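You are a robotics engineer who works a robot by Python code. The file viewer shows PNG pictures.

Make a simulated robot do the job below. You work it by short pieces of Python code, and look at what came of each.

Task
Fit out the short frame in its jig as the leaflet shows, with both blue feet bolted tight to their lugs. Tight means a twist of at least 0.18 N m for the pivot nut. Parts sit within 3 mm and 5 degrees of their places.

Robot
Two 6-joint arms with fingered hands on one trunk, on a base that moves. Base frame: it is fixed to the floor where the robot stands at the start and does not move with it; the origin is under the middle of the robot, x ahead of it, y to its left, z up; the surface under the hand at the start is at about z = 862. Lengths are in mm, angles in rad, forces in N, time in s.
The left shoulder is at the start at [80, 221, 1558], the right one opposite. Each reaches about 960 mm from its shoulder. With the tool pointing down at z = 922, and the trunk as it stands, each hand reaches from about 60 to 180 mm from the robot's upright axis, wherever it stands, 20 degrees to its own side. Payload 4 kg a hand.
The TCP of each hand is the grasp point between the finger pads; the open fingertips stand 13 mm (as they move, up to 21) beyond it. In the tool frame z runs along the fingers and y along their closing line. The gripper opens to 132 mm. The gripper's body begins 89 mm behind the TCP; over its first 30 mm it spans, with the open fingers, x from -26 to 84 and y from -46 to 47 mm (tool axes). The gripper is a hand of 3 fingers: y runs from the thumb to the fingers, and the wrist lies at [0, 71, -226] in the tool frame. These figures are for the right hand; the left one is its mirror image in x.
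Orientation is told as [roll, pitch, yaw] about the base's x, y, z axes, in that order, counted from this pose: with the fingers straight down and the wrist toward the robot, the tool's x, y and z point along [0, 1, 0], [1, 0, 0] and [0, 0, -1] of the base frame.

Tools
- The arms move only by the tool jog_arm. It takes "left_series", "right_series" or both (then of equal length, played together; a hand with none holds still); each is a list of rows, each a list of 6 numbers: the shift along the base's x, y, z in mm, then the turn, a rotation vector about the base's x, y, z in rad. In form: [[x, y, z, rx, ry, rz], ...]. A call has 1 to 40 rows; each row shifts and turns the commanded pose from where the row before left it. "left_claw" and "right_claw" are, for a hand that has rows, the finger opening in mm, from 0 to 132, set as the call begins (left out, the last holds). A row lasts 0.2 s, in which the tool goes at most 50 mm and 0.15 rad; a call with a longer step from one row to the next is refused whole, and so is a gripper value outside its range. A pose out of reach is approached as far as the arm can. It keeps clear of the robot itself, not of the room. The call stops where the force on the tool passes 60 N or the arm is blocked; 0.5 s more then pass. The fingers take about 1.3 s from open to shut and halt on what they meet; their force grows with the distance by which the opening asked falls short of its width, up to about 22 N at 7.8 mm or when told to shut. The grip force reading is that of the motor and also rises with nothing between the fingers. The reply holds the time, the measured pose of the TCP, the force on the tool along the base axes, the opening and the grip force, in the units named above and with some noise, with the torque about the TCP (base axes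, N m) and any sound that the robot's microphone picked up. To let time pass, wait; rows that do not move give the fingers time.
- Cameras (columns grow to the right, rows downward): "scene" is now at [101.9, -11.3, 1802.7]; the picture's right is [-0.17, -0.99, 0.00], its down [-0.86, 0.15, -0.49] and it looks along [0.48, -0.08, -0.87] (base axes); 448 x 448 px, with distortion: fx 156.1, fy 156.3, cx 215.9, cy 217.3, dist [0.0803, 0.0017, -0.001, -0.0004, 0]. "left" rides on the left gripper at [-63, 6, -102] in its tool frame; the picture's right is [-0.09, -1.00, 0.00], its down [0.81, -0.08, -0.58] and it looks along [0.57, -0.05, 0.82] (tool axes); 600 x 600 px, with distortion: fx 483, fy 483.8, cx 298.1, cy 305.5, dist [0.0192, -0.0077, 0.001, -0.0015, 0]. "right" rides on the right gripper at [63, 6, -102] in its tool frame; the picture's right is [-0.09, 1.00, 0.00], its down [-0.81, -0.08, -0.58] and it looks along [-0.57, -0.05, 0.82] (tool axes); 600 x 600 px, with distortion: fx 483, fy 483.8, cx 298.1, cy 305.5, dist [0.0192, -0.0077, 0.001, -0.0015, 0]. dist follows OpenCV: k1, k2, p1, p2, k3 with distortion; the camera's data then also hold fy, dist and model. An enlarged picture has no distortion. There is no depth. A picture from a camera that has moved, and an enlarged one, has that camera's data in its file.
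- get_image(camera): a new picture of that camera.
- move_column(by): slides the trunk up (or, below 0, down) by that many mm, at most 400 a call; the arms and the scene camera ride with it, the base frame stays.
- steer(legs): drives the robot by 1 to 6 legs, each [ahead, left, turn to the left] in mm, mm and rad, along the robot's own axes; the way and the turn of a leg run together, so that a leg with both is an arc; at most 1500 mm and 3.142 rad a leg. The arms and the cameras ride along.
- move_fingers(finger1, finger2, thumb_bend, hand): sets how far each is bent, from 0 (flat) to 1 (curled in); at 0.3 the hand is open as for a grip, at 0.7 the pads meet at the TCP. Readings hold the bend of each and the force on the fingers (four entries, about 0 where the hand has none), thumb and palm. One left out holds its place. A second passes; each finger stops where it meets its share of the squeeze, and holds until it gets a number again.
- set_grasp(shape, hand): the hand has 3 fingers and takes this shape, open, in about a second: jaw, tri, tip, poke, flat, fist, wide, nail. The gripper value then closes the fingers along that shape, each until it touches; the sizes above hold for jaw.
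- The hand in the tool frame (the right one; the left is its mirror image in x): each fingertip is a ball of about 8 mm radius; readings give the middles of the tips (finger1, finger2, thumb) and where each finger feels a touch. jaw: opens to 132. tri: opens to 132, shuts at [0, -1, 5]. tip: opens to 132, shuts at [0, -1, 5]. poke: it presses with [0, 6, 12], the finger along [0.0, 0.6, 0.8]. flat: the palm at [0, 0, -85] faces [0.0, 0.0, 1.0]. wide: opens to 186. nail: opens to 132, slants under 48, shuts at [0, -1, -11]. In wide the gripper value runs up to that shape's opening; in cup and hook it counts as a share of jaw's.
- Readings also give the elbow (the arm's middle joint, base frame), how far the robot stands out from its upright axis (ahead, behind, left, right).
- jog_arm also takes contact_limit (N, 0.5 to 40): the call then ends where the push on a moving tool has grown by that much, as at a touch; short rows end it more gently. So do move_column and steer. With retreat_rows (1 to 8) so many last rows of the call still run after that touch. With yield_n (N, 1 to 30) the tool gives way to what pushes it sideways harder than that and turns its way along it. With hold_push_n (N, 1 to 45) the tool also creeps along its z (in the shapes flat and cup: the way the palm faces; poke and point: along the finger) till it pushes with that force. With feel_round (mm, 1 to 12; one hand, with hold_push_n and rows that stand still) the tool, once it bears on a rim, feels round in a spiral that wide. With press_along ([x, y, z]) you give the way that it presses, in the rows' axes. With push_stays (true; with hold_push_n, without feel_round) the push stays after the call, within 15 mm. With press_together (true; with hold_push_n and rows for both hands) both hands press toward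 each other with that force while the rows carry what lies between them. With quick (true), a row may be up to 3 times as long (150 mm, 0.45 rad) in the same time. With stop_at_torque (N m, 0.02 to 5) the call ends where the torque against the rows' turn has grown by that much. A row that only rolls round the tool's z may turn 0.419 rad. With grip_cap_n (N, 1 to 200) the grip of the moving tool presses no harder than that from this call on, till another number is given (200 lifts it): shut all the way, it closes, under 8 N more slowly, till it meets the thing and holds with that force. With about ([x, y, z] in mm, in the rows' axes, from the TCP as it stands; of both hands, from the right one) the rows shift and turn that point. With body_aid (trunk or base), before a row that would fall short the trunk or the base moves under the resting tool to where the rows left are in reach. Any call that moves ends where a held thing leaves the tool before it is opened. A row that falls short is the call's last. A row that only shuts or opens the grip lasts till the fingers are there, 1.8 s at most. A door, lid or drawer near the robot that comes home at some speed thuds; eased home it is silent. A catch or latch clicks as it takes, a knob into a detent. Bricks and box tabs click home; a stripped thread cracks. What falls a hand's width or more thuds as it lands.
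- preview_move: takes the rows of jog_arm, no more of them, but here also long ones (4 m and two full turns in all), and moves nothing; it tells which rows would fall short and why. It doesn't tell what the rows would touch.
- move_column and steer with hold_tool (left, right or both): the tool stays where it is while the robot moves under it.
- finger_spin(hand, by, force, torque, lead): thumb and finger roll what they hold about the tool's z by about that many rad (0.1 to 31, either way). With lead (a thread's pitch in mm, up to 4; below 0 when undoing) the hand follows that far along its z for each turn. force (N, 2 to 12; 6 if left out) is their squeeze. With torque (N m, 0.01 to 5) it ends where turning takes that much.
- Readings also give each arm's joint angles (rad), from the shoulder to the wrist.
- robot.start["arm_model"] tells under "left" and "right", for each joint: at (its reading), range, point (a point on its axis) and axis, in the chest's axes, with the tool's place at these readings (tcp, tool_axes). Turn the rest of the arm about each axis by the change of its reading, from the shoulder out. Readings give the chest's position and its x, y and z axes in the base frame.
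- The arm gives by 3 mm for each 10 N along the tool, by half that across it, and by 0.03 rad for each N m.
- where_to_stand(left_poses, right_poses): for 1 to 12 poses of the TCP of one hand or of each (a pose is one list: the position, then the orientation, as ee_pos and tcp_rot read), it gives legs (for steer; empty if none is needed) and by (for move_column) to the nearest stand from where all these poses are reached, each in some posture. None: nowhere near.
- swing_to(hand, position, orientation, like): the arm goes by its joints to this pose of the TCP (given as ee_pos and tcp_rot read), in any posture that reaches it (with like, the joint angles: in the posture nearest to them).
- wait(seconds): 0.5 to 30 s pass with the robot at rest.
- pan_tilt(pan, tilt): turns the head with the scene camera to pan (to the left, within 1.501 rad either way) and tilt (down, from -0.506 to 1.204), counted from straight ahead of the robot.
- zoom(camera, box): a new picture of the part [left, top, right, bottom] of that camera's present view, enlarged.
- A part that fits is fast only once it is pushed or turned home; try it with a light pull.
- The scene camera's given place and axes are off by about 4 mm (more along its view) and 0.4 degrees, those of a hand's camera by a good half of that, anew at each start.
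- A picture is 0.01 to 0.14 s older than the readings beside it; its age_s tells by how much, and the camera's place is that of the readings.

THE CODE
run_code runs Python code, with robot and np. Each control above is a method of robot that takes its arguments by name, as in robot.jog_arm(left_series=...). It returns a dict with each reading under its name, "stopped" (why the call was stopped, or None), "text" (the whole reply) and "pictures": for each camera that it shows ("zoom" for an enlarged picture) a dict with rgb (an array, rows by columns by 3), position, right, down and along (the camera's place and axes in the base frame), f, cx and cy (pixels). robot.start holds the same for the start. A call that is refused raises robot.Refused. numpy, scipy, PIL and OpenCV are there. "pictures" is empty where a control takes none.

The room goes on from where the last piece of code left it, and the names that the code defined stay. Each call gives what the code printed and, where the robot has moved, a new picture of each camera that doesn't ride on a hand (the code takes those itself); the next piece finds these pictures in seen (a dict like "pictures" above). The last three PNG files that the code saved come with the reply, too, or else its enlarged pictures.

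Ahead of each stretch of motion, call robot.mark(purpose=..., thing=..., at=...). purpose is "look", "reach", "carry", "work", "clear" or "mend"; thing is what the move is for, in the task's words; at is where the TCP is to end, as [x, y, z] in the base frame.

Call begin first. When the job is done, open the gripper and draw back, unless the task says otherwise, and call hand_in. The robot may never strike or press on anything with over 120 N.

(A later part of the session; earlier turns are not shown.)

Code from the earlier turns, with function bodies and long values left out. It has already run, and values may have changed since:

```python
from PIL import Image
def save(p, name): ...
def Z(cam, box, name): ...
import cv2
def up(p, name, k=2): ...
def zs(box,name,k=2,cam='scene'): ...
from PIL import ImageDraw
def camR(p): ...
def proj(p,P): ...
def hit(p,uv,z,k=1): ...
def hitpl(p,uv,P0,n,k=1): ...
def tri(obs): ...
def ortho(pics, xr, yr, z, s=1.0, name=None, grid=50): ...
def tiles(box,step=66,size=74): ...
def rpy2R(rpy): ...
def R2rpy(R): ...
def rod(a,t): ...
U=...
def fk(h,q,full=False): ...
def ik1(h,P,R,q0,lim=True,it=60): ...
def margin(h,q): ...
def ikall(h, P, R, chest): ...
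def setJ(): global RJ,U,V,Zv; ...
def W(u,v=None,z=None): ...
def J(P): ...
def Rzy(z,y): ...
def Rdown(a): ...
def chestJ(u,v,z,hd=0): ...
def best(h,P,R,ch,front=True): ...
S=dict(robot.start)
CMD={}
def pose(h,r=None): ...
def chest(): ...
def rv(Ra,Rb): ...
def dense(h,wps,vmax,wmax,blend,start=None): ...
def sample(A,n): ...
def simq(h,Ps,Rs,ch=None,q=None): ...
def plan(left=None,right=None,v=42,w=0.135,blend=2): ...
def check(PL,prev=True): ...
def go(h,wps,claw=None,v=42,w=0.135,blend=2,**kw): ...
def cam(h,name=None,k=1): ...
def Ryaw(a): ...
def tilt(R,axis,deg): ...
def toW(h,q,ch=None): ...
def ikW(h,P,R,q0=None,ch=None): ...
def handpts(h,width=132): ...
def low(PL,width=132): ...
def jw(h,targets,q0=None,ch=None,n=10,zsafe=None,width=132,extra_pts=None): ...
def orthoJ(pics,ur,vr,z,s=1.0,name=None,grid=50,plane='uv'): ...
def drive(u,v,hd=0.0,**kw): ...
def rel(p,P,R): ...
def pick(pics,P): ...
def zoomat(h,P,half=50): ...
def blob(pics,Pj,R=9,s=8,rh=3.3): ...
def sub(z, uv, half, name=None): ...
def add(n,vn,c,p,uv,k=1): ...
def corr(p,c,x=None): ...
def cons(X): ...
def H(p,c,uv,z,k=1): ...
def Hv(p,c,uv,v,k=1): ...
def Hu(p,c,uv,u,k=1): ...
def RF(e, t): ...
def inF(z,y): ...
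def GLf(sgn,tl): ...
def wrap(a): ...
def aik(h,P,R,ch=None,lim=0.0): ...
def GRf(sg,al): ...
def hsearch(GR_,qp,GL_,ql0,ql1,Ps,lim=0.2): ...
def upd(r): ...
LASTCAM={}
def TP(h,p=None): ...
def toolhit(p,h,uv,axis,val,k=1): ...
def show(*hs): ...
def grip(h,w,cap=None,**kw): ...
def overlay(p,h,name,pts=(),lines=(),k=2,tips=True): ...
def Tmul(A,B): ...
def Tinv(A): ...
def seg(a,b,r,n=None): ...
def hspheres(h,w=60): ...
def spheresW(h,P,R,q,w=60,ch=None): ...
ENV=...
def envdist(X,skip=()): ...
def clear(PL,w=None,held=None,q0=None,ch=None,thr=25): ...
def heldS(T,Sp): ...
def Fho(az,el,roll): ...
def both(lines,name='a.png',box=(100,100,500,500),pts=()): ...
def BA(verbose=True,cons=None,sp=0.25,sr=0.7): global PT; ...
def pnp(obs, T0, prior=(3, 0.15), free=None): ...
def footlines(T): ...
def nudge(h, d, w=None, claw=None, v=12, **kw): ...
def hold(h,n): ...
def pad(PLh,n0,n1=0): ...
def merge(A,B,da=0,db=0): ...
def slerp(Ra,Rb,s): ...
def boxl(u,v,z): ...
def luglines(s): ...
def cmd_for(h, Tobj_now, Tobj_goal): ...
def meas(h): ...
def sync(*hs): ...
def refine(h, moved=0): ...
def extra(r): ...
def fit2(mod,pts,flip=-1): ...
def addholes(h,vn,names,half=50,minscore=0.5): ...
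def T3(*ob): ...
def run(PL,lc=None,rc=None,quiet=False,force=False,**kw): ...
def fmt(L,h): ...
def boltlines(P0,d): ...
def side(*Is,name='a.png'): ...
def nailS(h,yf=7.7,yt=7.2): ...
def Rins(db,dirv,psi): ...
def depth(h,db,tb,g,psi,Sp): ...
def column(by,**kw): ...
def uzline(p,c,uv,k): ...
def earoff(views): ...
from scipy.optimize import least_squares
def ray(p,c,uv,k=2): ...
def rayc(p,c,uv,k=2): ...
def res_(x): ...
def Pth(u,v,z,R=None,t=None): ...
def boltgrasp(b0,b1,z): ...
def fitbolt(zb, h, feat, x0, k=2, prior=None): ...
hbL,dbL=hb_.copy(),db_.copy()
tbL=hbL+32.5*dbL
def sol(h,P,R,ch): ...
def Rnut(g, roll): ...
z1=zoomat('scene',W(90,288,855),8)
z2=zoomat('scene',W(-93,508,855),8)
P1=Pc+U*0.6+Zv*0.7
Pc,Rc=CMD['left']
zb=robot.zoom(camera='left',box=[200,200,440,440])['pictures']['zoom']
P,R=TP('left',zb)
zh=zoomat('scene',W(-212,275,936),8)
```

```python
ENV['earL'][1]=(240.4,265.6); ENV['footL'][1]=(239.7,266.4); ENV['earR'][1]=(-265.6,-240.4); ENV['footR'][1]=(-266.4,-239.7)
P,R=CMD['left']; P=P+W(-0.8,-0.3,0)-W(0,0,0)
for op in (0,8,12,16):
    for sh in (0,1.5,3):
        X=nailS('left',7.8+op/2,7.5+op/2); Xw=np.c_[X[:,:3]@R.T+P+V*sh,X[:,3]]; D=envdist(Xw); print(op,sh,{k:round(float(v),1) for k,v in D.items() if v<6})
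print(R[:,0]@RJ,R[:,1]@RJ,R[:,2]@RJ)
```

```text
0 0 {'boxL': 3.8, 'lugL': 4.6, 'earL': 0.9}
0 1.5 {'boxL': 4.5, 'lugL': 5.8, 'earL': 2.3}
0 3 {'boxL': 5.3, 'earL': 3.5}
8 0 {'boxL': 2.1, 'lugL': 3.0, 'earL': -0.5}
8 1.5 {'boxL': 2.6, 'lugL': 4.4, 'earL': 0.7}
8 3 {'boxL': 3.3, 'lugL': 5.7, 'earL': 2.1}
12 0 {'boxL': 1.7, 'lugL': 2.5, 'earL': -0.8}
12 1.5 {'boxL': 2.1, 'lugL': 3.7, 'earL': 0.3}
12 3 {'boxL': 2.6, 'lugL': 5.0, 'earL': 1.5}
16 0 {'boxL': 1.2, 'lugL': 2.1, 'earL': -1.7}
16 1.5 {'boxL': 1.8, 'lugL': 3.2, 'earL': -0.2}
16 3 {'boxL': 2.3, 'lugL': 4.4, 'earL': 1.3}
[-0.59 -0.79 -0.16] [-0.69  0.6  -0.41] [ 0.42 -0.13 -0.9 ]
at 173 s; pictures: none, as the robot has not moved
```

```python
Pc,Rc=CMD['left']
robot.mark(purpose='clear',thing='bolt',at=(Pc+V*8-Rc[:,2]*40).tolist())
r=upd(robot.jog_arm(left_series=[[0]*6,[0]*6,list(V*0.7)+[0]*3,list(V*0.8)+[0]*3,[0]*6],left_claw=13,grip_cap_n=200)); CMD['left']=(Pc+V*1.5,Rc); show('left'); print(S['left_fingertips'],S.get('left_touch'))
zb=robot.zoom(camera='left',box=[180,180,460,460])['pictures']['zoom']; up(zb,'a.png',2)
```

```text
left J [-204.18  282.2   931.1 ] err [ 0.29  0.7  -0.51] rot err [-0.04  0.07 -0.06] F [-0.02 -0.1   0.8 ] T [ 0.01 -0.    0.01] w 12.1 g 0.0 [0.0, 0.1, 0.0, 0.1, 0.1, 0.0] q [ 0.1  -0.26  1.62  1.13 -0.68  1.62]
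 t 175.5 stopped: None
[[-11.8, 14.7, -10.2], [12.1, 13.6, -9.0], [0.0, -15.6, -12.1]] [[-4.7, 3.3, -9.2], [7.2, 3.1, -5.1], [2.8, -2.1, -8.6]]
at 175 s; pictures: scene, a.png
```

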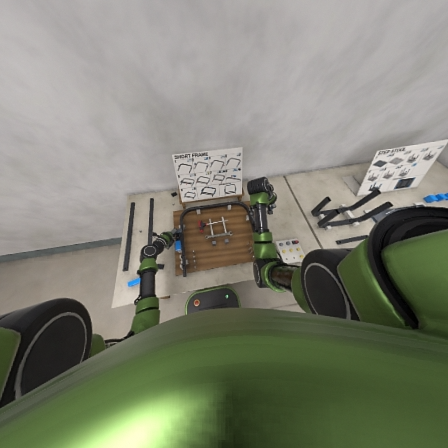

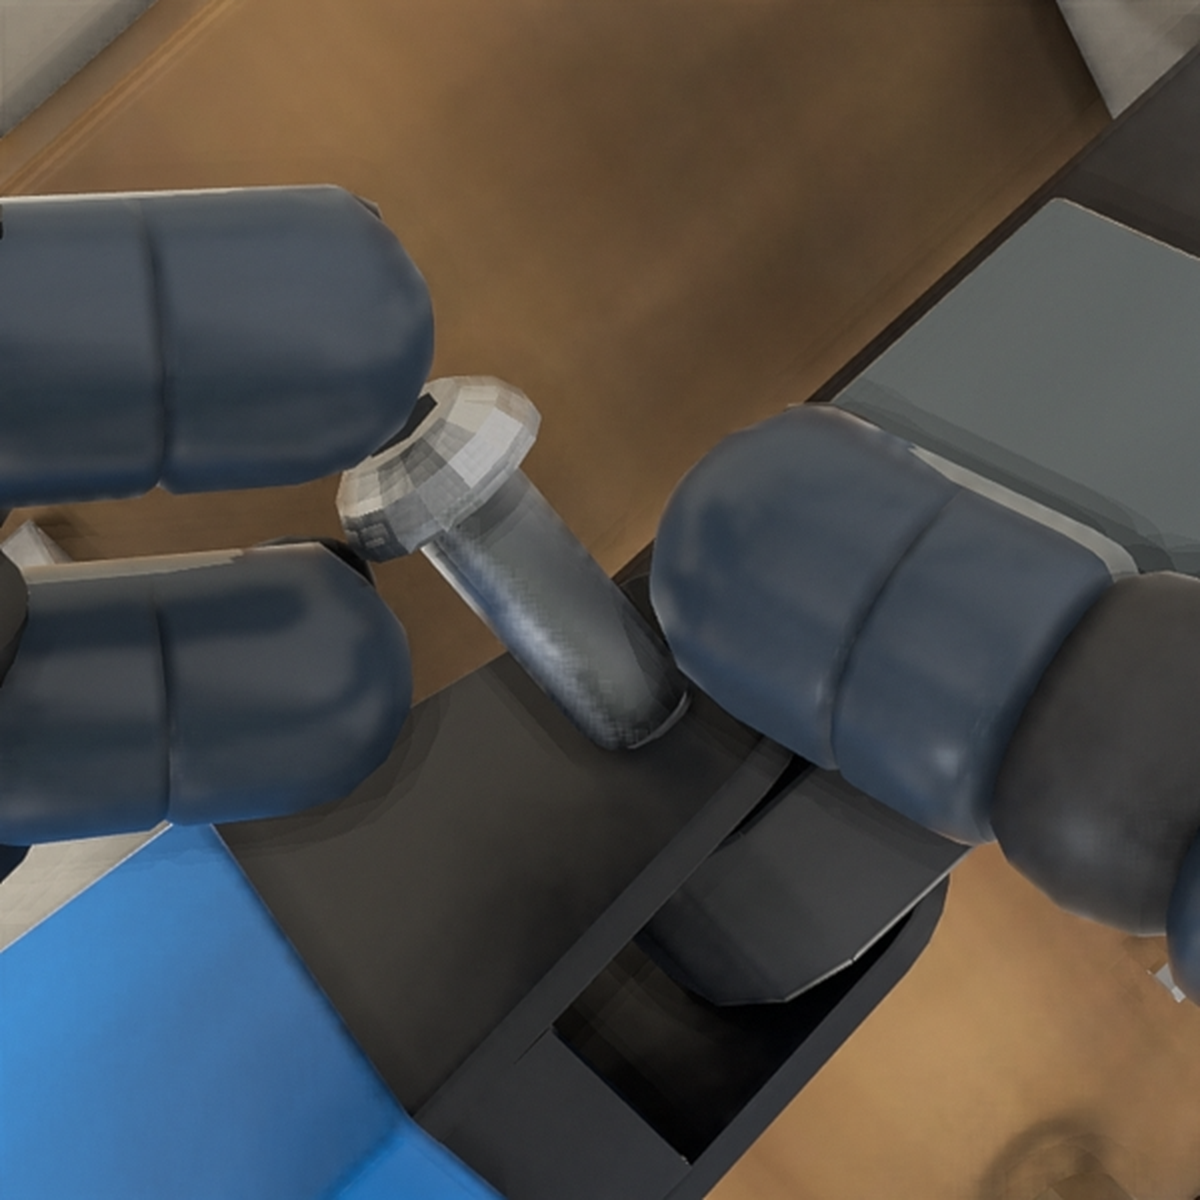

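```python
z3=zoomat('scene',W(90,288,857),6); z4=zoomat('scene',W(-93,508,857),6)
def crop(p,c,u,v,z,half=20,s=12):
    q=corr(p,c); us=np.arange(u+half,u-half,-1/s); vs=np.arange(v+half,v-half,-1/s); Ug,Vg=np.meshgrid(us,vs,indexing='ij')
    Pw=W(0,0,0)+Ug[...,None]*U+Vg[...,None]*V+Zv*z; uv=proj(q,Pw).astype(np.float32)
    I=Image.fromarray(cv2.remap(p['rgb'].astype(np.uint8),uv[...,0],uv[...,1],cv2.INTER_CUBIC)); D=ImageDraw.Draw(I,'RGBA'); n=I.width
    for t in range(-half,half+1,10): D.line([((t+half)*s,0),((t+half)*s,n)],fill=(255,0,0,70)); D.line([(0,(t+half)*s),(n,(t+half)*s)],fill=(255,0,0,70))
    return I
side(crop(z1,'scene',90,288,857),crop(z3,'scene',90,288,857),name='a.png'); side(crop(z2,'scene',-93,508,857),crop(z4,'scene',-93,508,857),name='b.png')
```

```text
at 175 s; pictures: a.png, b.png
```

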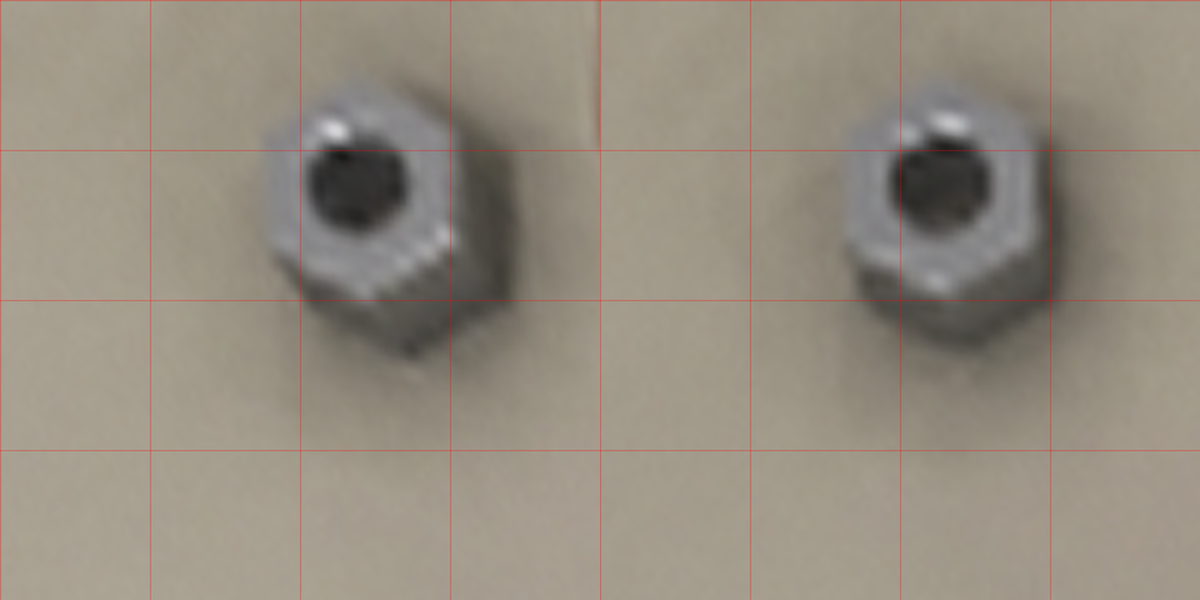

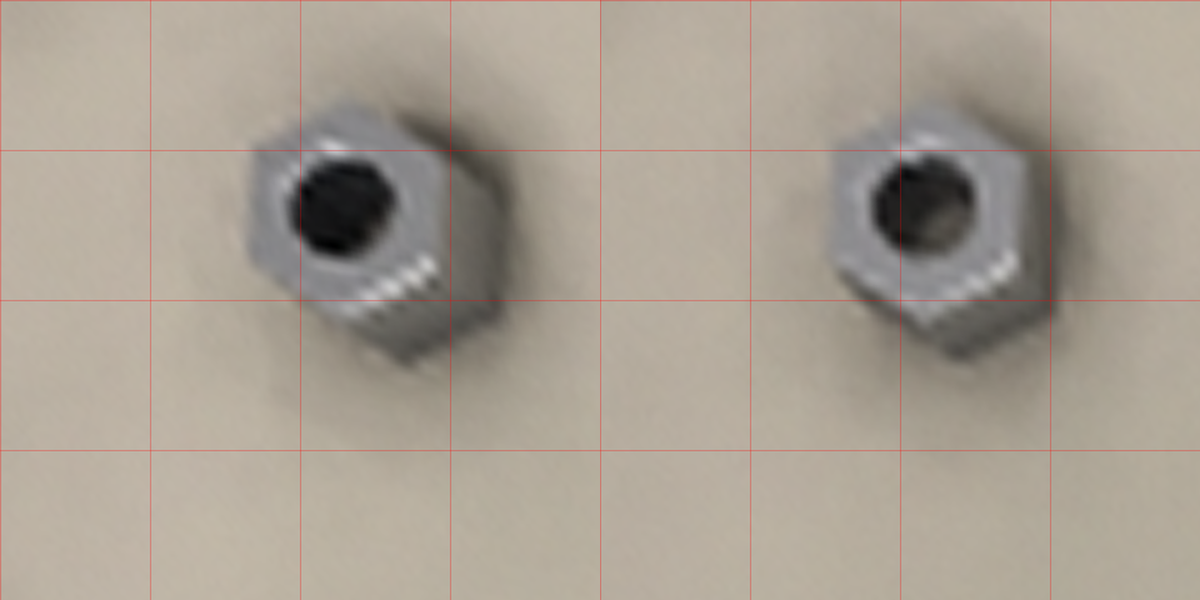

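```python
NUT1=(-86.8,506.5); NUT2=(97.7,285.3)
def RF_(tl,fw=15):   # outer hand at the left lug: fingers outside, tool leaning inward by tl and forward by fw
    return tilt(tilt(Rdown(90),U,-tl),V,-fw)
Rf=RF_(52); print(Rf[:,2]@RJ,Rf[:,1]@RJ)
for st in [(-550,200,1460),(-560,200,1450),(-550,200,1440)]:
    ch=chestJ(*st); print(st)
    print(' nut',sol('right',W(*NUT1,848),Rdown(209),ch),sol('right',W(*NUT1,1000),Rdown(209),ch))
    print(' present',sol('right',W(-210.9,232,936),Rnut(1,42),ch))
    for x_ in(12,-12): print(' finger',sol('left',W(-210.9,279,936)-Rf@np.array([x_,25,5]),Rf,ch))
    print(' park',sol('left',W(-210,640,1000),Rf,ch))
    print(' far',sol('left',W(*NUT2,848),Rdown(150),ch),sol('left',W(*NUT2,848),Rdown(210),ch))
```

```text
[ 0.16 -0.79 -0.59] [ 0.2   0.62 -0.76]
(-550, 200, 1460)
 nut [[-0.99, 0.7, 0.61, 2.68, 0.72, 0.74, 'm0.18'], [-0.99, 0.7, 0.61, -0.46, -0.72, -2.4, 'm0.57']] [[-0.99, 0.62, 1.19, 2.82, 1.2, 0.5, 'm0.04'], [-0.99, 0.62, 1.19, -0.32, -1.2, -2.64, 'm0.36']]
 present [[-0.13, -0.4, 1.73, -1.96, 0.86, 0.68, 'm0.75'], [-0.13, -0.4, 1.73, 1.18, -0.86, -2.47, 'm0.54']]
 finger [[0.27, -0.32, 1.85, -1.55, 1.85, -1.86, 'm0.16'], [0.27, -0.32, 1.85, 1.59, -1.85, 1.28, 'm0.16']]
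 finger [[0.29, -0.38, 1.88, -1.56, 1.87, -1.9, 'm0.13'], [0.29, -0.38, 1.88, 1.58, -1.87, 1.24, 'm0.13']]
 park []
 far [[-0.19, 0.4, 1.11, 0.28, -0.86, 2.7, 'm0.30']] [[-0.32, 0.46, 1.01, 2.55, 1.05, 1.03, 'm0.31'], [-0.32, 0.46, 1.01, -0.59, -1.05, -2.11, 'm0.89']]
(-560, 200, 1450)
 nut [[-0.97, 0.71, 0.62, 2.7, 0.74, 0.7, 'm0.16'], [-0.97, 0.71, 0.62, -0.44, -0.74, -2.44, 'm0.56']] [[-0.97, 0.65, 1.18, 2.83, 1.2, 0.48, 'm0.03'], [-0.97, 0.65, 1.18, -0.31, -1.2, -2.66, 'm0.34']]
 present [[-0.12, -0.38, 1.75, -1.99, 0.88, 0.72, 'm0.77'], [-0.12, -0.38, 1.75, 1.16, -0.87, -2.42, 'm0.58']]
 finger [[0.26, -0.3, 1.87, -1.54, 1.84, -1.83, 'm0.17'], [0.26, -0.3, 1.87, 1.6, -1.84, 1.31, 'm0.17']]
 finger [[0.28, -0.36, 1.89, -1.55, 1.86, -1.86, 'm0.15'], [0.28, -0.36, 1.89, 1.6, -1.86, 1.28, 'm0.15']]
 park []
 far [[-0.19, 0.43, 1.1, 0.28, -0.88, 2.7, 'm0.30']] [[-0.32, 0.49, 1.0, 2.56, 1.06, 1.02, 'm0.30'], [-0.32, 0.49, 1.0, -0.58, -1.06, -2.12, 'm0.88']]
(-550, 200, 1440)
 nut [[-0.99, 0.66, 0.74, 2.72, 0.81, 0.68, 'm0.14'], [-0.99, 0.66, 0.74, -0.42, -0.81, -2.46, 'm0.54']] [[-0.99, 0.63, 1.23, 2.82, 1.24, 0.48, 'm0.04'], [-0.99, 0.63, 1.23, -0.32, -1.24, -2.66, 'm0.34']]
 present [[-0.13, -0.42, 1.8, -2.0, 0.88, 0.74, 'm0.74'], [-0.13, -0.42, 1.8, 1.14, -0.88, -2.4, 'm0.60']]
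 finger [[0.27, -0.33, 1.92, -1.53, 1.85, -1.8, 'm0.16'], [0.27, -0.33, 1.92, 1.61, -1.85, 1.34, 'm0.16']]
 finger [[0.29, -0.39, 1.94, -1.54, 1.87, -1.84, 'm0.13'], [0.29, -0.39, 1.94, 1.6, -1.87, 1.3, 'm0.13']]
 park []
 far [[-0.19, 0.39, 1.18, 0.26, -0.92, 2.72, 'm0.28']] [[-0.32, 0.45, 1.09, 2.57, 1.11, 0.99, 'm0.29'], [-0.32, 0.45, 1.09, -0.57, -1.11, -2.15, 'm0.85']]
at 175 s; pictures: none, as the robot has not moved
```

```python
ch3=chestJ(-555,200,1460); chn=chest()
def shiftto(P,chA,chB): # pose that rides from stand A to stand B
    Ra=rod(Zv,chB[3]-chA[3]); return Ra@(np.asarray(P)-np.array(chA[:3]))+np.array(chB[:3])
qp=np.array([0.85,-0.1,0,1.85,1.2,-1.2,1.45]); Pp,Rp_=toW('left',qp,ch3); print('park',J(Pp),Rp_[:,2]@RJ)
Ph=W(*NUT1,905); Rh=Rdown(209)
qh=[q for q in aik('right',Ph,Rh,ch3) if q[5]<0][0]; qn=[q for q in aik('right',W(*NUT1,848),Rh,ch3) if q[5]<0][0]
XL=spheresW('left',Pp,Rp_,qp,40,ch3)
for q in(qh,qn):
    P,R=toW('right',q,ch3); XR=spheresW('right',P,R,q,25,ch3); print('arm-arm',(np.linalg.norm(XL[:,None,:3]-XR[None,:,:3],axis=2)-XL[:,None,3]-XR[None,:,3]).min(),{k:int(v) for k,v in envdist(XR).items() if v<60})
print('L env',{k:int(v) for k,v in envdist(XL).items() if v<80})
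Pc,Rc=CMD['left']; P1=Pc+Rc@np.array([0,4,-30]); q1,_=ikW('left',P1,Rc)
A=plan(left=[(Pc+Rc@np.array([0,1.5,-10]),Rc),(P1,Rc)]+jw('left',[qp],q0=q1,zsafe=1000,width=20,n=8),v=40,w=0.135,blend=2)
B=plan(right=jw('right',[qh],zsafe=1010,width=30,n=14),v=48,w=0.14,blend=2)
PL=merge(A,B,0,1); check(PL); clear(PL,w={'left':14,'right':40})
for i in range(0,len(PL['left'][1]),2): print(i,J(PL['left'][1][i]),J(PL['right'][1][i]),PL['right'][2][i][:,2]@RJ)
```

```text
park [-60.65 664.87 970.81] [ 0.64  0.1  -0.77]
arm-arm 77.48603767013321 {'table': 39}
arm-arm 76.72875960652459 {'table': -8}
L env {}
left 19 rows; end q [ 0.85 -0.1   1.85  1.2  -1.2   1.45] min margin 0.72@11 max err 0.000 dq 0.09
right 19 rows; end q [-0.98  0.64  0.89 -0.37 -0.92 -2.54] min margin 0.24@0 max err 0.000 dq 0.07
every row is in reach
left fingertips at the last pose, as now bent (base frame): [[575.0, 419.0, 1100.0], [571.0, 397.0, 1091.0], [594.0, 396.0, 1111.0]]
right fingertips at the last pose, as now bent (base frame): [[562.0, 205.0, 1024.0], [547.0, 224.0, 1024.0], [629.0, 276.0, 1025.0]]
left near: {'boxL': (-2, 0), 'lugL': (-1, 0), 'footL': (12, 1), 'earL': (0, 1), 'restL': (13, 0)}
right near: {}
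arm-arm min 77 at row 19 of 19
0 [-204.47  281.5   931.61] [-195.04 -237.3  1080.15] [ 0.    0.01 -1.  ]
2 [-209.73  293.19  956.99] [-189.14 -229.19 1080.07] [ 0.    0.01 -1.  ]
4 [-180.53  337.84 1001.44] [-149.95 -172.68 1077.35] [ 0.    0.01 -1.  ]
6 [-168.69  401.23 1028.77] [-113.66 -100.45 1070.76] [-0.01  0.01 -1.  ]
8 [-175.65  470.62 1050.21] [ -90.46  -17.12 1064.28] [-0.02  0.01 -1.  ]
10 [-188.12  537.69 1080.23] [ -84.09   73.21 1056.89] [-0.02  0.   -1.  ]
12 [-198.22  569.83 1094.51] [ -95.38  165.56 1049.46] [-0.02 -0.   -1.  ]
14 [-198.22  569.83 1094.51] [-122.79  254.29 1043.24] [-0.01 -0.01 -1.  ]
16 [-198.22  569.83 1094.51] [-166.44  336.63 1036.11] [-0.01 -0.01 -1.  ]
18 [-198.22  569.83 1094.51] [-215.53  400.7  1028.88] [ 0. -0. -1.]
at 175 s; pictures: scene
```

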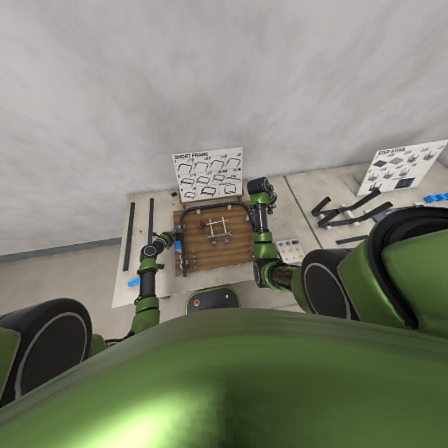

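```python
r=upd(robot.set_grasp(shape='nail',hand='right')); extra(r)
robot.mark(purpose='reach',thing='nut',at=Ph.tolist())
r=run(PL,rc=24)
zh=zoomat('scene',W(-212,275,936),10); overlay(zh,'scene','b.png',lines=luglines(1),k=2)
if not r['stopped']:
    r=drive(-555,200)
pr=cam('right'); overlay(pr,'right','a.png',pts=[W(*NUT1,856.5)],k=2)
```

```text
left J [-197.97  569.51 1093.97] err [ 0.25 -0.33 -0.54] rot err [ 0.07  0.23 -0.2 ] F [-0.06  0.82 -0.2 ] T [-0.02 -0.02 -0.03] w 12.1 g 0.2 [0.1, 0.1, 0.0, 0.1, 0.0, 0.0] q [ 0.84 -0.11  1.87  1.19 -1.2   1.46]
right J [-222.7   411.8  1028.07] err [0.64 1.93 0.24] rot err [-0.1   0.05  0.17] F [-1.26  0.32  0.2 ] T [0.03 0.   0.03] w 24.0 g 0.0 [0.1, 0.0, 0.0, 0.0, 0.0, 0.1] q [-0.98  0.62  0.92 -0.37 -0.94 -2.54]
 t 181.5 stopped: None
base J [-554.82  199.39] hd 0.2559445328417356
left J [ -59.65  661.68 1095.94] err [-0.71  0.35 -0.28] rot err [-0.03  0.03 -0.04] F [-0.87 -0.35  0.7 ] T [-0.01 -0.02 -0.01] w 12.1 g 0.0 [0.1, 0.0, 0.0, 0.1, 0.0, 0.0] q [ 0.84 -0.11  1.87  1.19 -1.2   1.46]
right J [ -84.37  503.77 1029.98] err [-0.67 -0.51  0.29] rot err [-0.01 -0.02  0.02] F [0.94 0.14 0.8 ] T [ 0.    0.   -0.03] w 24.0 g 0.1 [0.1, 0.0, 0.0, 0.1, 0.0, 0.0] q [-0.98  0.62  0.93 -0.37 -0.94 -2.54]
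 t 183.8 stopped: None
at 184 s; pictures: scene, b.png, a.png
```

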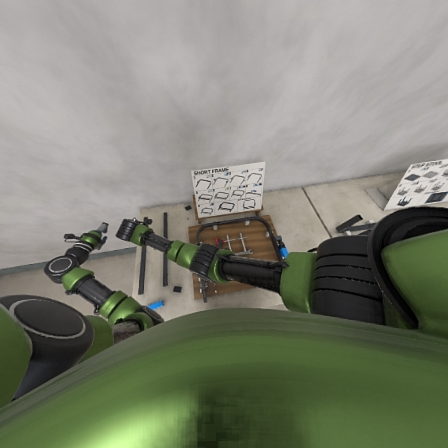

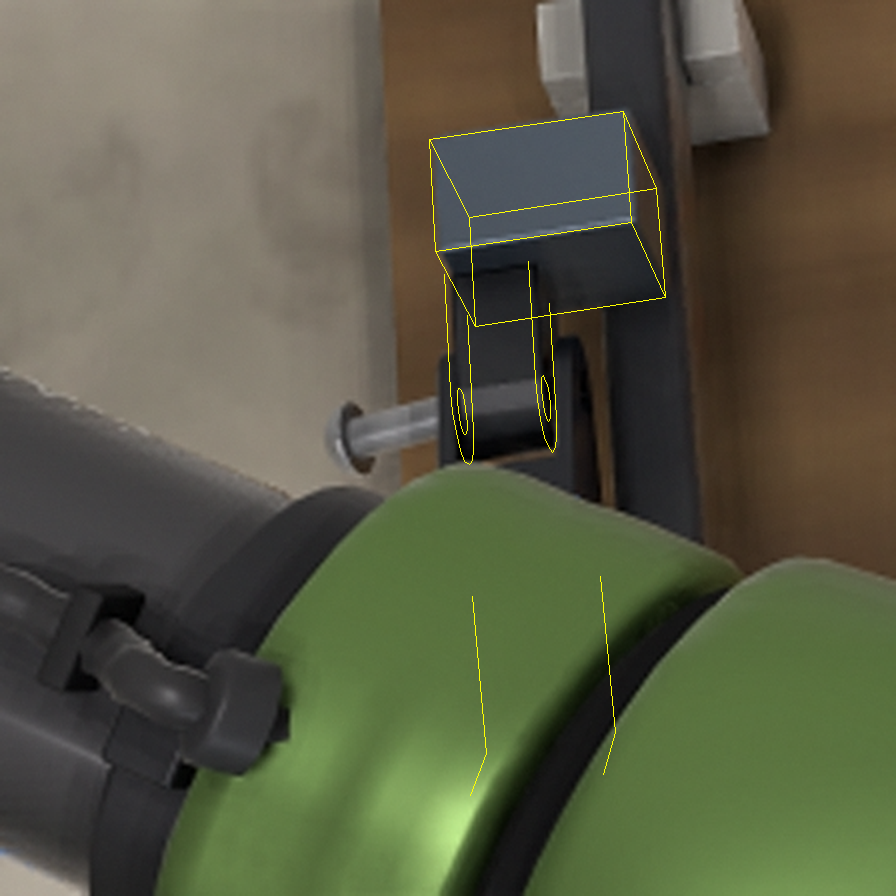

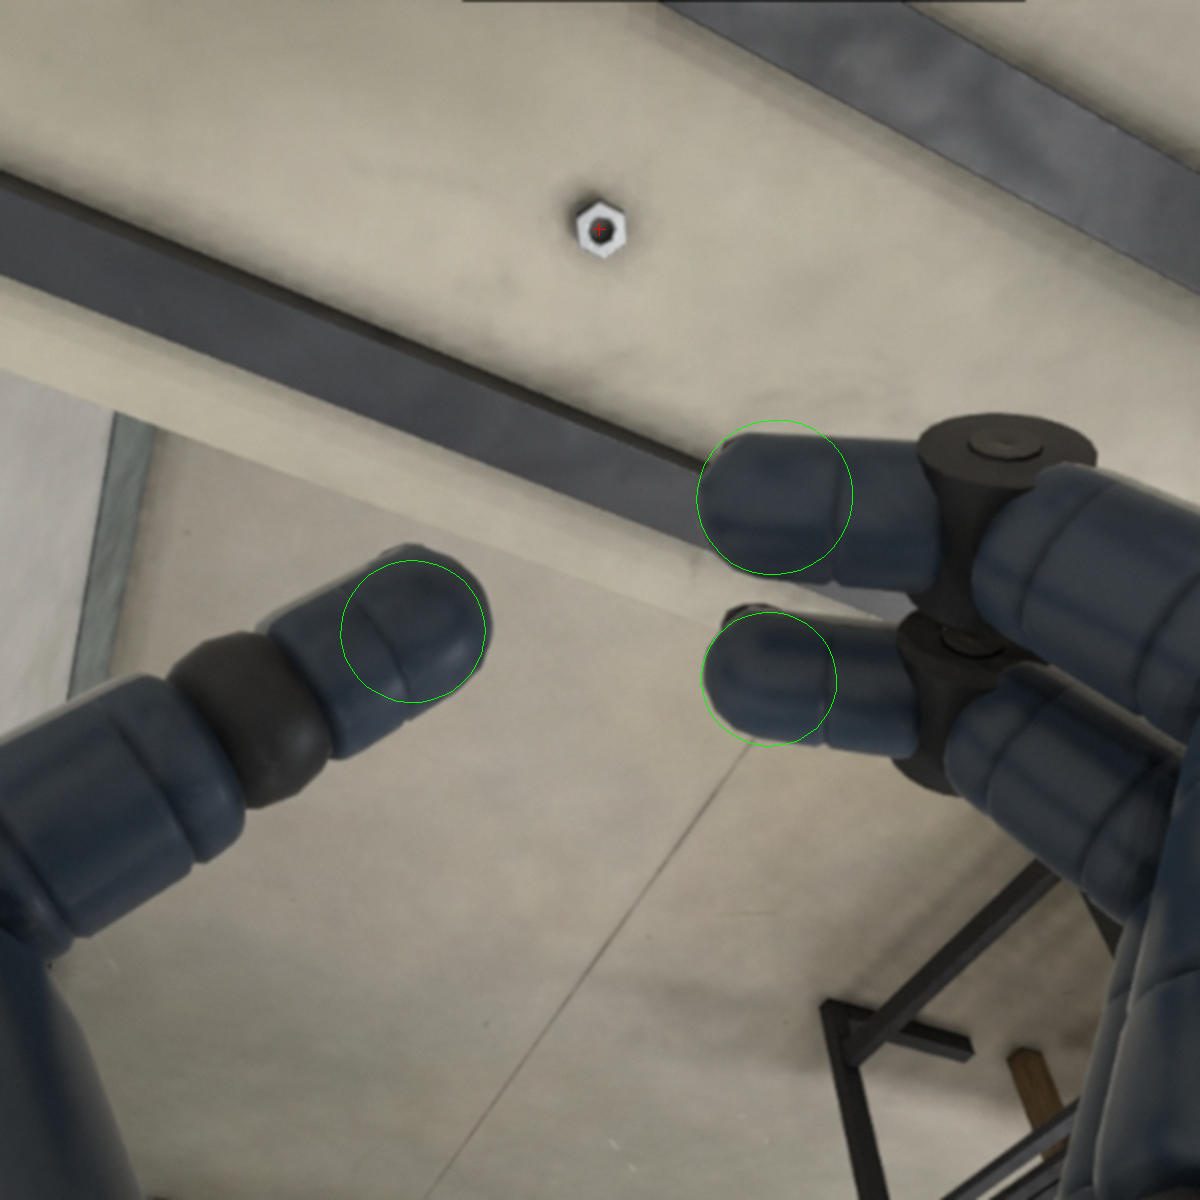

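```python
BARV=[pr]
column(-125)
zn=zoomat('right',W(*NUT1,855),50); LASTCAM['right']=zn
def hexl(C,ang,R=None,z=(0,-6.5)):
    R=RJ if R is None else R
    L=[[C+R@np.array([7.5*np.cos(a),7.5*np.sin(a),zz]) for a in np.radians(ang+np.arange(7)*60)] for zz in z]
    return L+[[C+R@np.array([3.4*np.cos(a),3.4*np.sin(a),z[0]]) for a in np.linspace(0,6.29,20)]]
overlay(zn,'right','a.png',lines=hexl(W(*NUT1,856.5),-1),k=2)
```

```text
chest z 1458.4 None
at 186 s; pictures: scene, a.png
```

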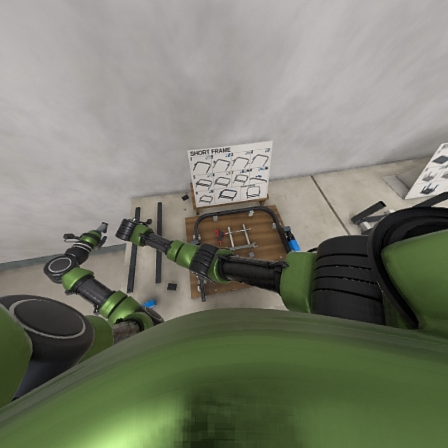

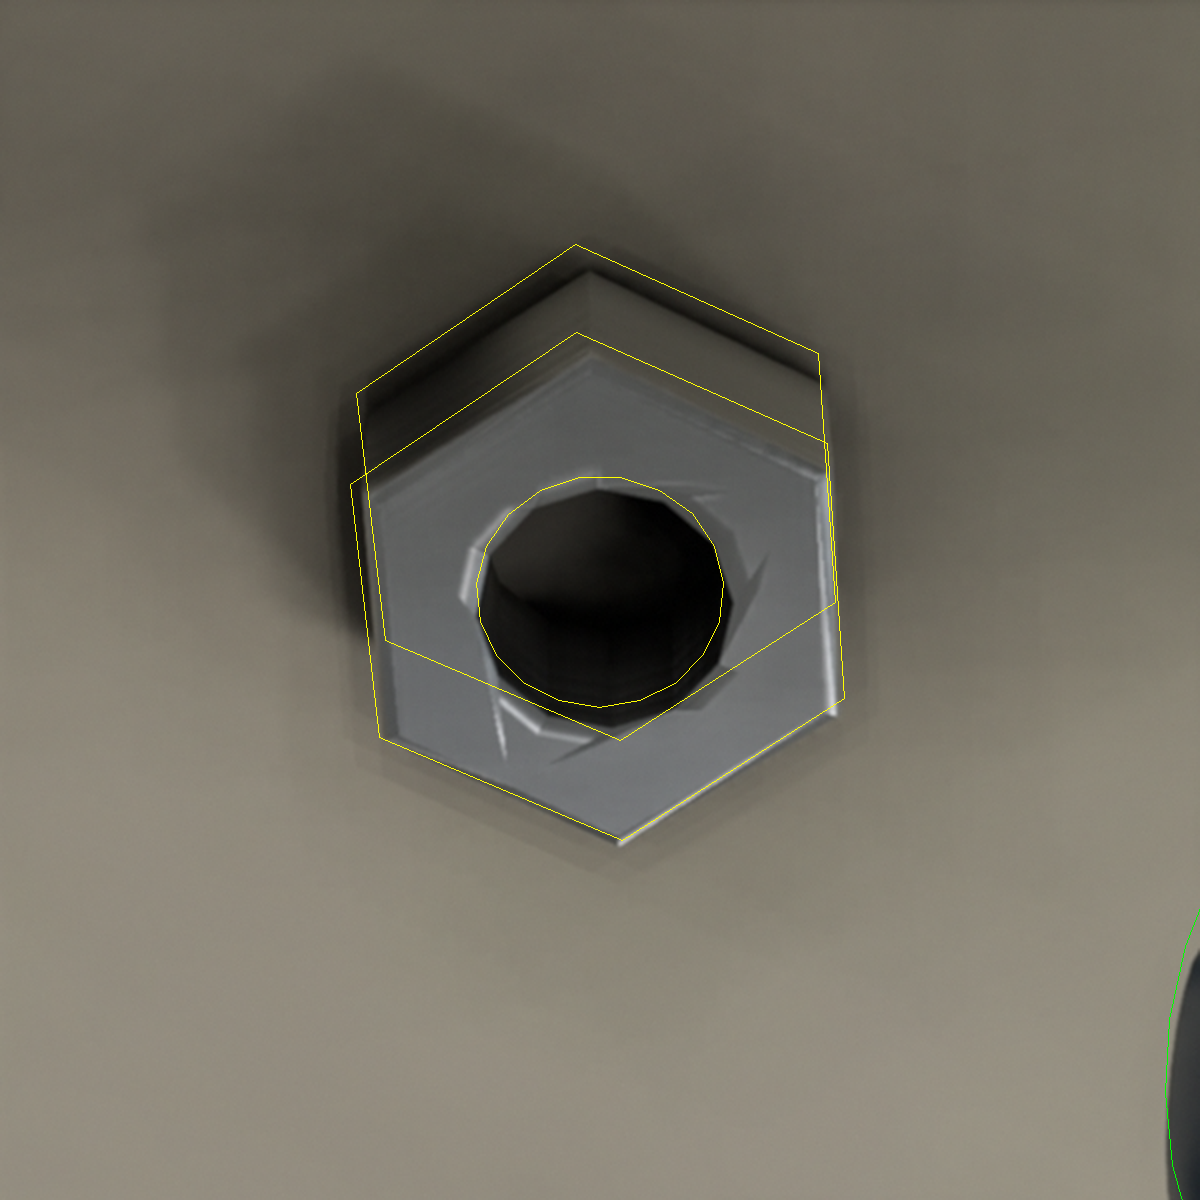

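```python
cs=[H(zn,'right',uv,856.2,2) for uv in [(592,352),(826,478),(836,714),(621,845),(385,739),(369,500)]]
cn=np.mean(cs,0); print(cn,[np.round(np.degrees(np.arctan2(c[1]-cn[1],c[0]-cn[0]))%60,1) for c in cs],[np.linalg.norm(c-cn).round(2) for c in cs])
Rg=Rdown(208); Pg=W(cn[0],cn[1],849)-Rg@np.array([0,4,0])
r=go('right',[(Pg+Zv*30,Rg),(Pg+Zv*10,Rg)],v=20,blend=1.5)
pr=cam('right'); P,R=TP('right',pr); print('nut in tool',R.T@(W(*cn)-P))
zn=zoomat('right',W(*cn),90); overlay(zn,'right','a.png',lines=hexl(W(*cn),-2),k=2)
```

```text
[-87.15 506.97 856.2 ] [np.float64(56.8), np.float64(56.1), np.float64(57.6), np.float64(57.7), np.float64(56.5), np.float64(57.7)] [np.float64(7.38), np.float64(7.1), np.float64(7.2), np.float64(7.22), np.float64(7.28), np.float64(7.18)]
right J [-83.15 508.98 857.36] err [ 0.47  0.14 -1.64] rot err [-0.2   0.01  0.22] F [ 1.38 -0.24 -0.3 ] T [-0.03  0.02  0.02] w 24.0 g 0.0 [0.0, 0.0, 0.0, 0.1, 0.0, 0.0] q [-0.98  0.69  0.66 -0.45 -0.78 -2.42]
 t 187.4 stopped: None
nut in tool [-0.12  4.48  1.17]
at 187 s; pictures: scene, a.png
```

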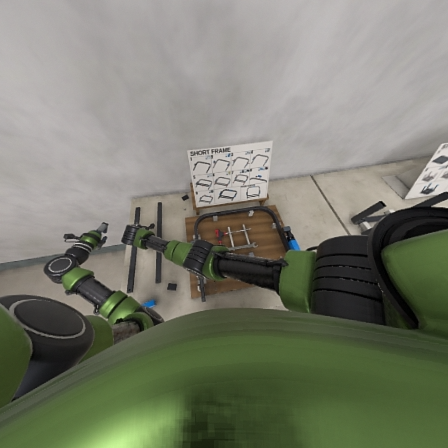

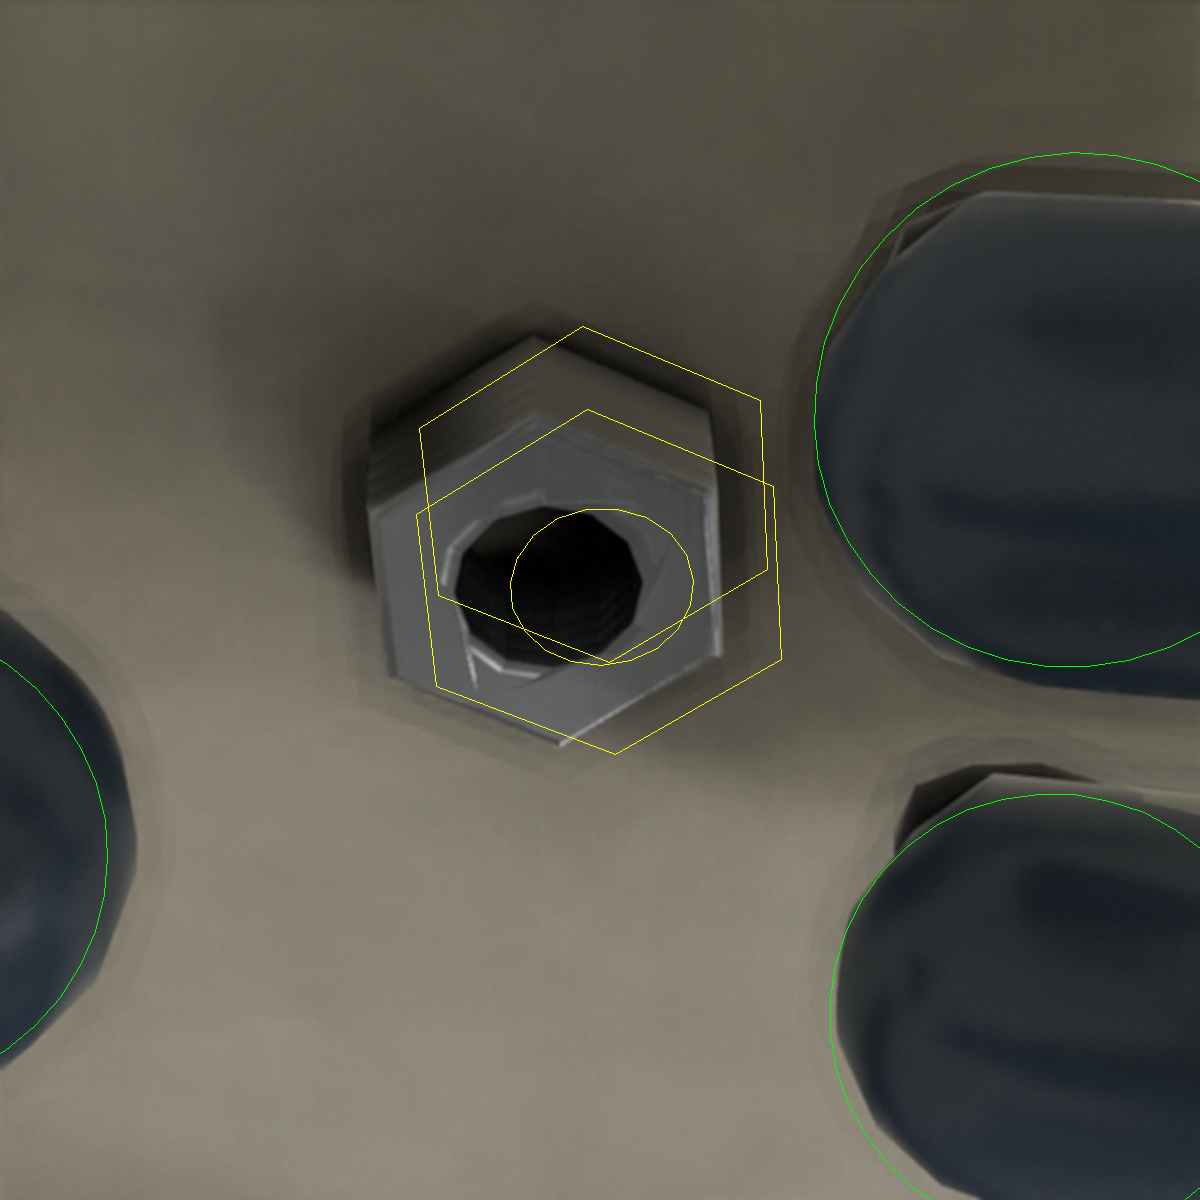

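```python
Pc,Rc=CMD['right']; P1=Pc+Rc@np.array([0,-1.5,0])
r=go('right',[(P1-Zv*4,Rc),(P1-Zv*14,Rc)],v=3,blend=0,contact_limit=3)
zn0=robot.zoom(camera='right',box=[200,200,400,400])['pictures']['zoom']
r=grip('right',0,cap=5,hold_push_n=3); sync('right')
zn1=robot.zoom(camera='right',box=[200,200,400,400])['pictures']['zoom']
robot.mark(purpose='carry',thing='nut',at=W(-210.9,232,936).tolist())
r=nudge('right',Zv*32,v=8); print(S['right_fingertips'],S.get('right_touch'))
zn=robot.zoom(camera='right',box=[200,200,400,400])['pictures']['zoom']; side(zn0,zn1,name='a.png'); up(zn,'b.png',2)
```

```text
right J [-81.44 510.5  848.7 ] err [-0.28  0.8   0.05] rot err [-0.07 -0.01 -0.03] F [-0.46 -0.32  0.6 ] T [ 0.03 -0.02 -0.02] w 24.2 g 0.2 [0.1, 0.0, 0.1, 0.1, 0.6, 0.0] q [-0.98  0.73  0.57 -0.48 -0.72 -2.38]
 t 189.1 stopped: stopped in row 5 (right hand): the force on the tool changed by as much as was asked; the commanded pose now lies on the row's line, as far along as the tool got
   > stopped in row 5 (right hand): the force on the tool changed by as much as was asked; the commanded pose now lies on the row's line, as far along as the tool got
right J [-81.35 510.69 848.83] err [-0.19  1.    0.18] rot err [-0.04  0.01 -0.02] F [-0.29  0.66  3.7 ] T [-0.01 -0.02  0.  ] w 1.8 g 5.5 [3.0, 3.1, 0.0, 0.0, 4.9, 0.1] q [-0.98  0.73  0.56 -0.48 -0.72 -2.38]
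 t 190.8 stopped: None
   tips [[11.4, 8.9, -11.6], [-12.6, 9.1, -11.6], [-0.1, -10.5, -11.6]]
right J [-82.75 509.78 879.66] err [-1.7  -0.11 -1.1 ] rot err [-0.02 -0.   -0.  ] F [-0.19 -0.48 -0.1 ] T [ 0.01 -0.    0.  ] w 0.5 g 5.1 [3.8, 3.4, 0.0, 0.1, 4.3, 0.0] q [-0.98  0.67  0.77 -0.42 -0.85 -2.47]
 t 192.2 stopped: None
[[12.4, 8.0, -10.0], [-12.6, 9.1, -11.6], [0.0, -8.4, -12.8]] [[7.4, 2.7, -4.3], [-7.4, 2.3, -4.2], [0.1, -2.0, -9.5]]
at 192 s; pictures: scene, a.png, b.png
```

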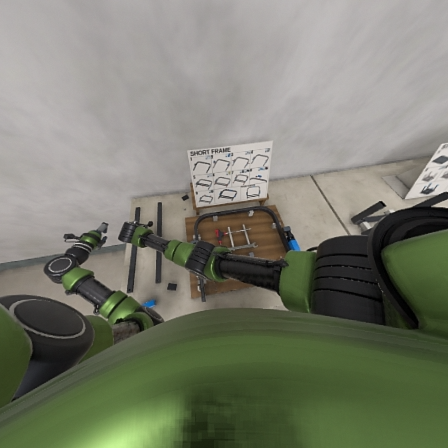

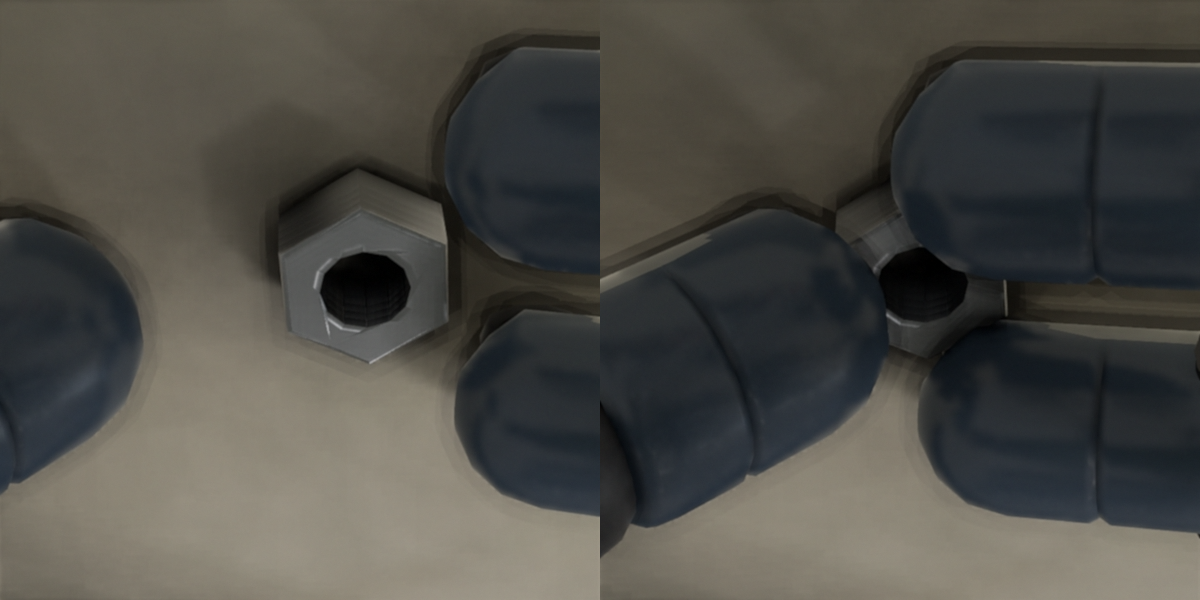

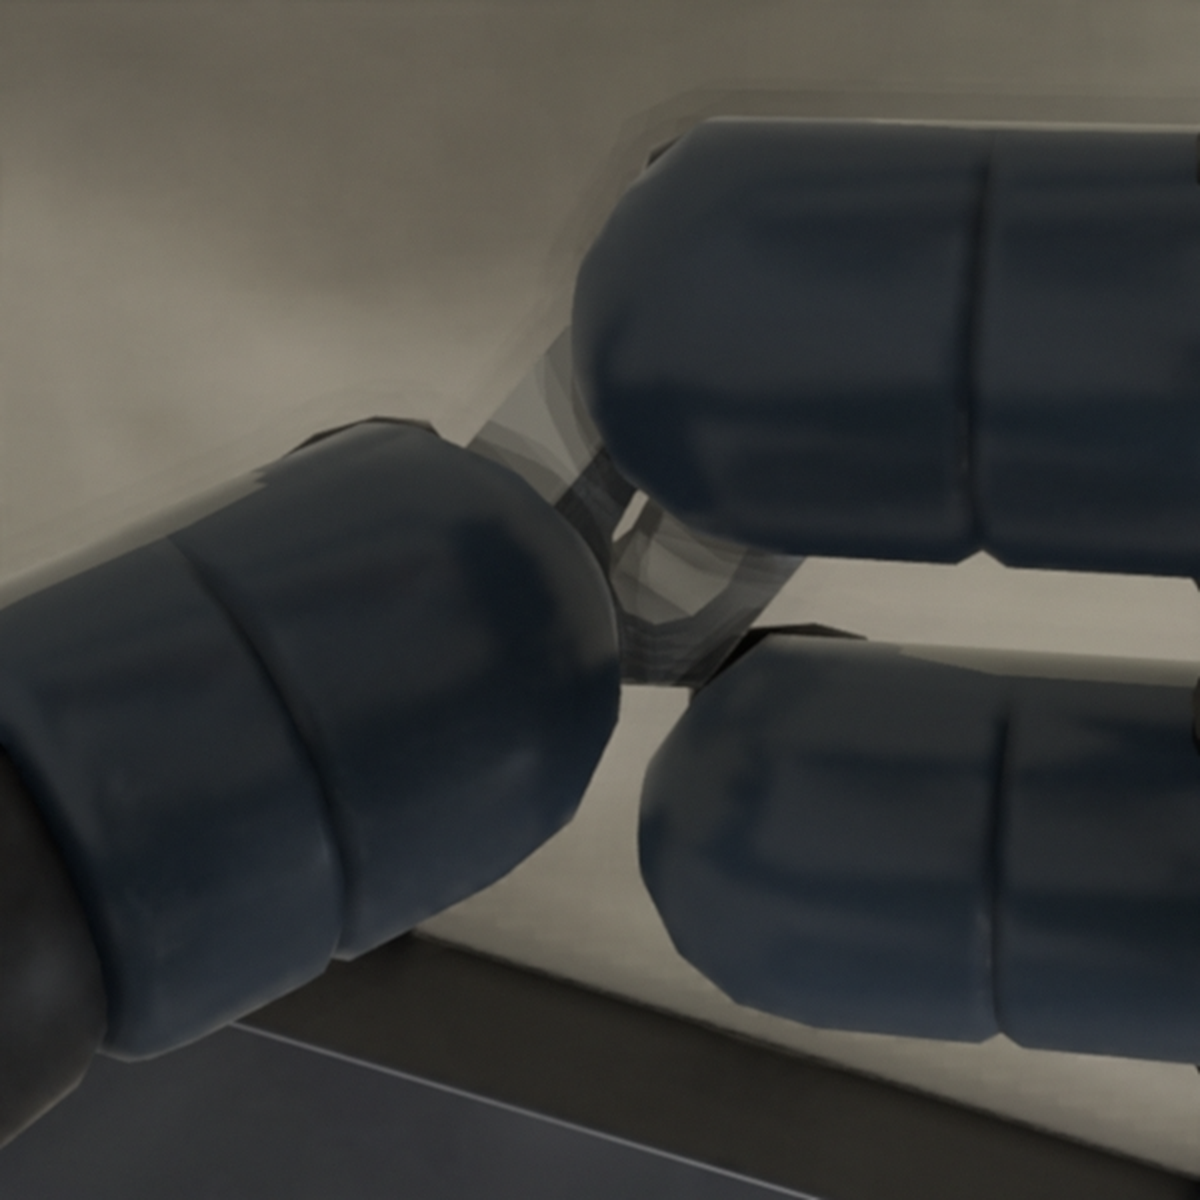

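```python
P,R=TP('right',zn); pl=cam('left'); print('in left cam',proj(pl,P))
def nutR(th,yaw=0,ph=0): return rod(np.array([0,1.,0]),np.radians(ph))@rod(np.array([1.,0,0]),np.radians(th))@rod(np.array([0,0,1.]),np.radians(yaw))
def nutlines(c,Rn):
    V6=[[c+Rn@np.array([7.4*np.cos(a),7.4*np.sin(a),z]) for a in np.radians(np.arange(7)*60)] for z in(-3.25,3.25)]
    return V6+[[V6[0][i],V6[1][i]] for i in range(6)]+[[c+Rn@np.array([3.45*np.cos(a),3.45*np.sin(a),z]) for a in np.linspace(0,6.29,24)] for z in(-3.25,3.25)]
q=corr(zn,'right')
def segd(p,A,B):
    t=np.clip((p-A)@(B-A)/((B-A)@(B-A)),0,1); return np.linalg.norm(A+t*(B-A)-p)
def res_(x):
    Rn=R@nutR(*x[3:]); c=P+R@x[:3]; L=nutlines(c,Rn); f=lambda X:(proj(q,np.array(X))+0.5)*2-0.5
    T,B=f(L[0]),f(L[1]); out=[]
    for pts,(A_,B_) in [([(806,560),(752,630)],(T[2],T[3])),([(622,685),(690,687)],(T[3],T[4])),([(470,443),(565,330)],(B[5],B[0])),([(558,503),(598,450)],(T[5],T[0]))]:
        for p in pts: d_=(B_-A_)/np.linalg.norm(B_-A_); out.append(np.cross(d_,np.array(p)-A_)/3)
    ct,cb=f(L[-2]),f(L[-1])
    for p in[(613,545),(637,492),(650,622),(700,615),(742,558)]: out.append(min(segd(np.array(p),ct[i],ct[i+1]) for i in range(23))/4)
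    for p in[(648,495),(622,538)]: out.append(min(segd(np.array(p),cb[i],cb[i+1]) for i in range(23))/4)
    return out+[x[0]/0.4,x[4]/4,x[5]/4]
f_=least_squares(res_,[0,2.5,-5.5,45,0,0],diff_step=1e-2,x_scale=[1,1,1,5,5,5]); print(f_.x,np.round(f_.fun,1))
overlay(zn,'right','a.png',lines=nutlines(P+R@f_.x[:3],R@nutR(*f_.x[3:])),k=2,tips=False)
zh=zoomat('scene',P,14); overlay(zh,'scene','b.png',lines=nutlines(P+R@f_.x[:3],R@nutR(*f_.x[3:])),k=2)
```

```text
in left cam [302.18 527.17]
[-0.64  1.85 -2.1  34.57 -3.42 -1.7 ] [ 1.3  0.5  0.6  0.6  1.3  1.7 -0.  -1.   0.3  0.8  0.8  1.7  0.1  0.5  0.8 -1.6 -0.9 -0.4]
at 192 s; pictures: a.png, b.png
```

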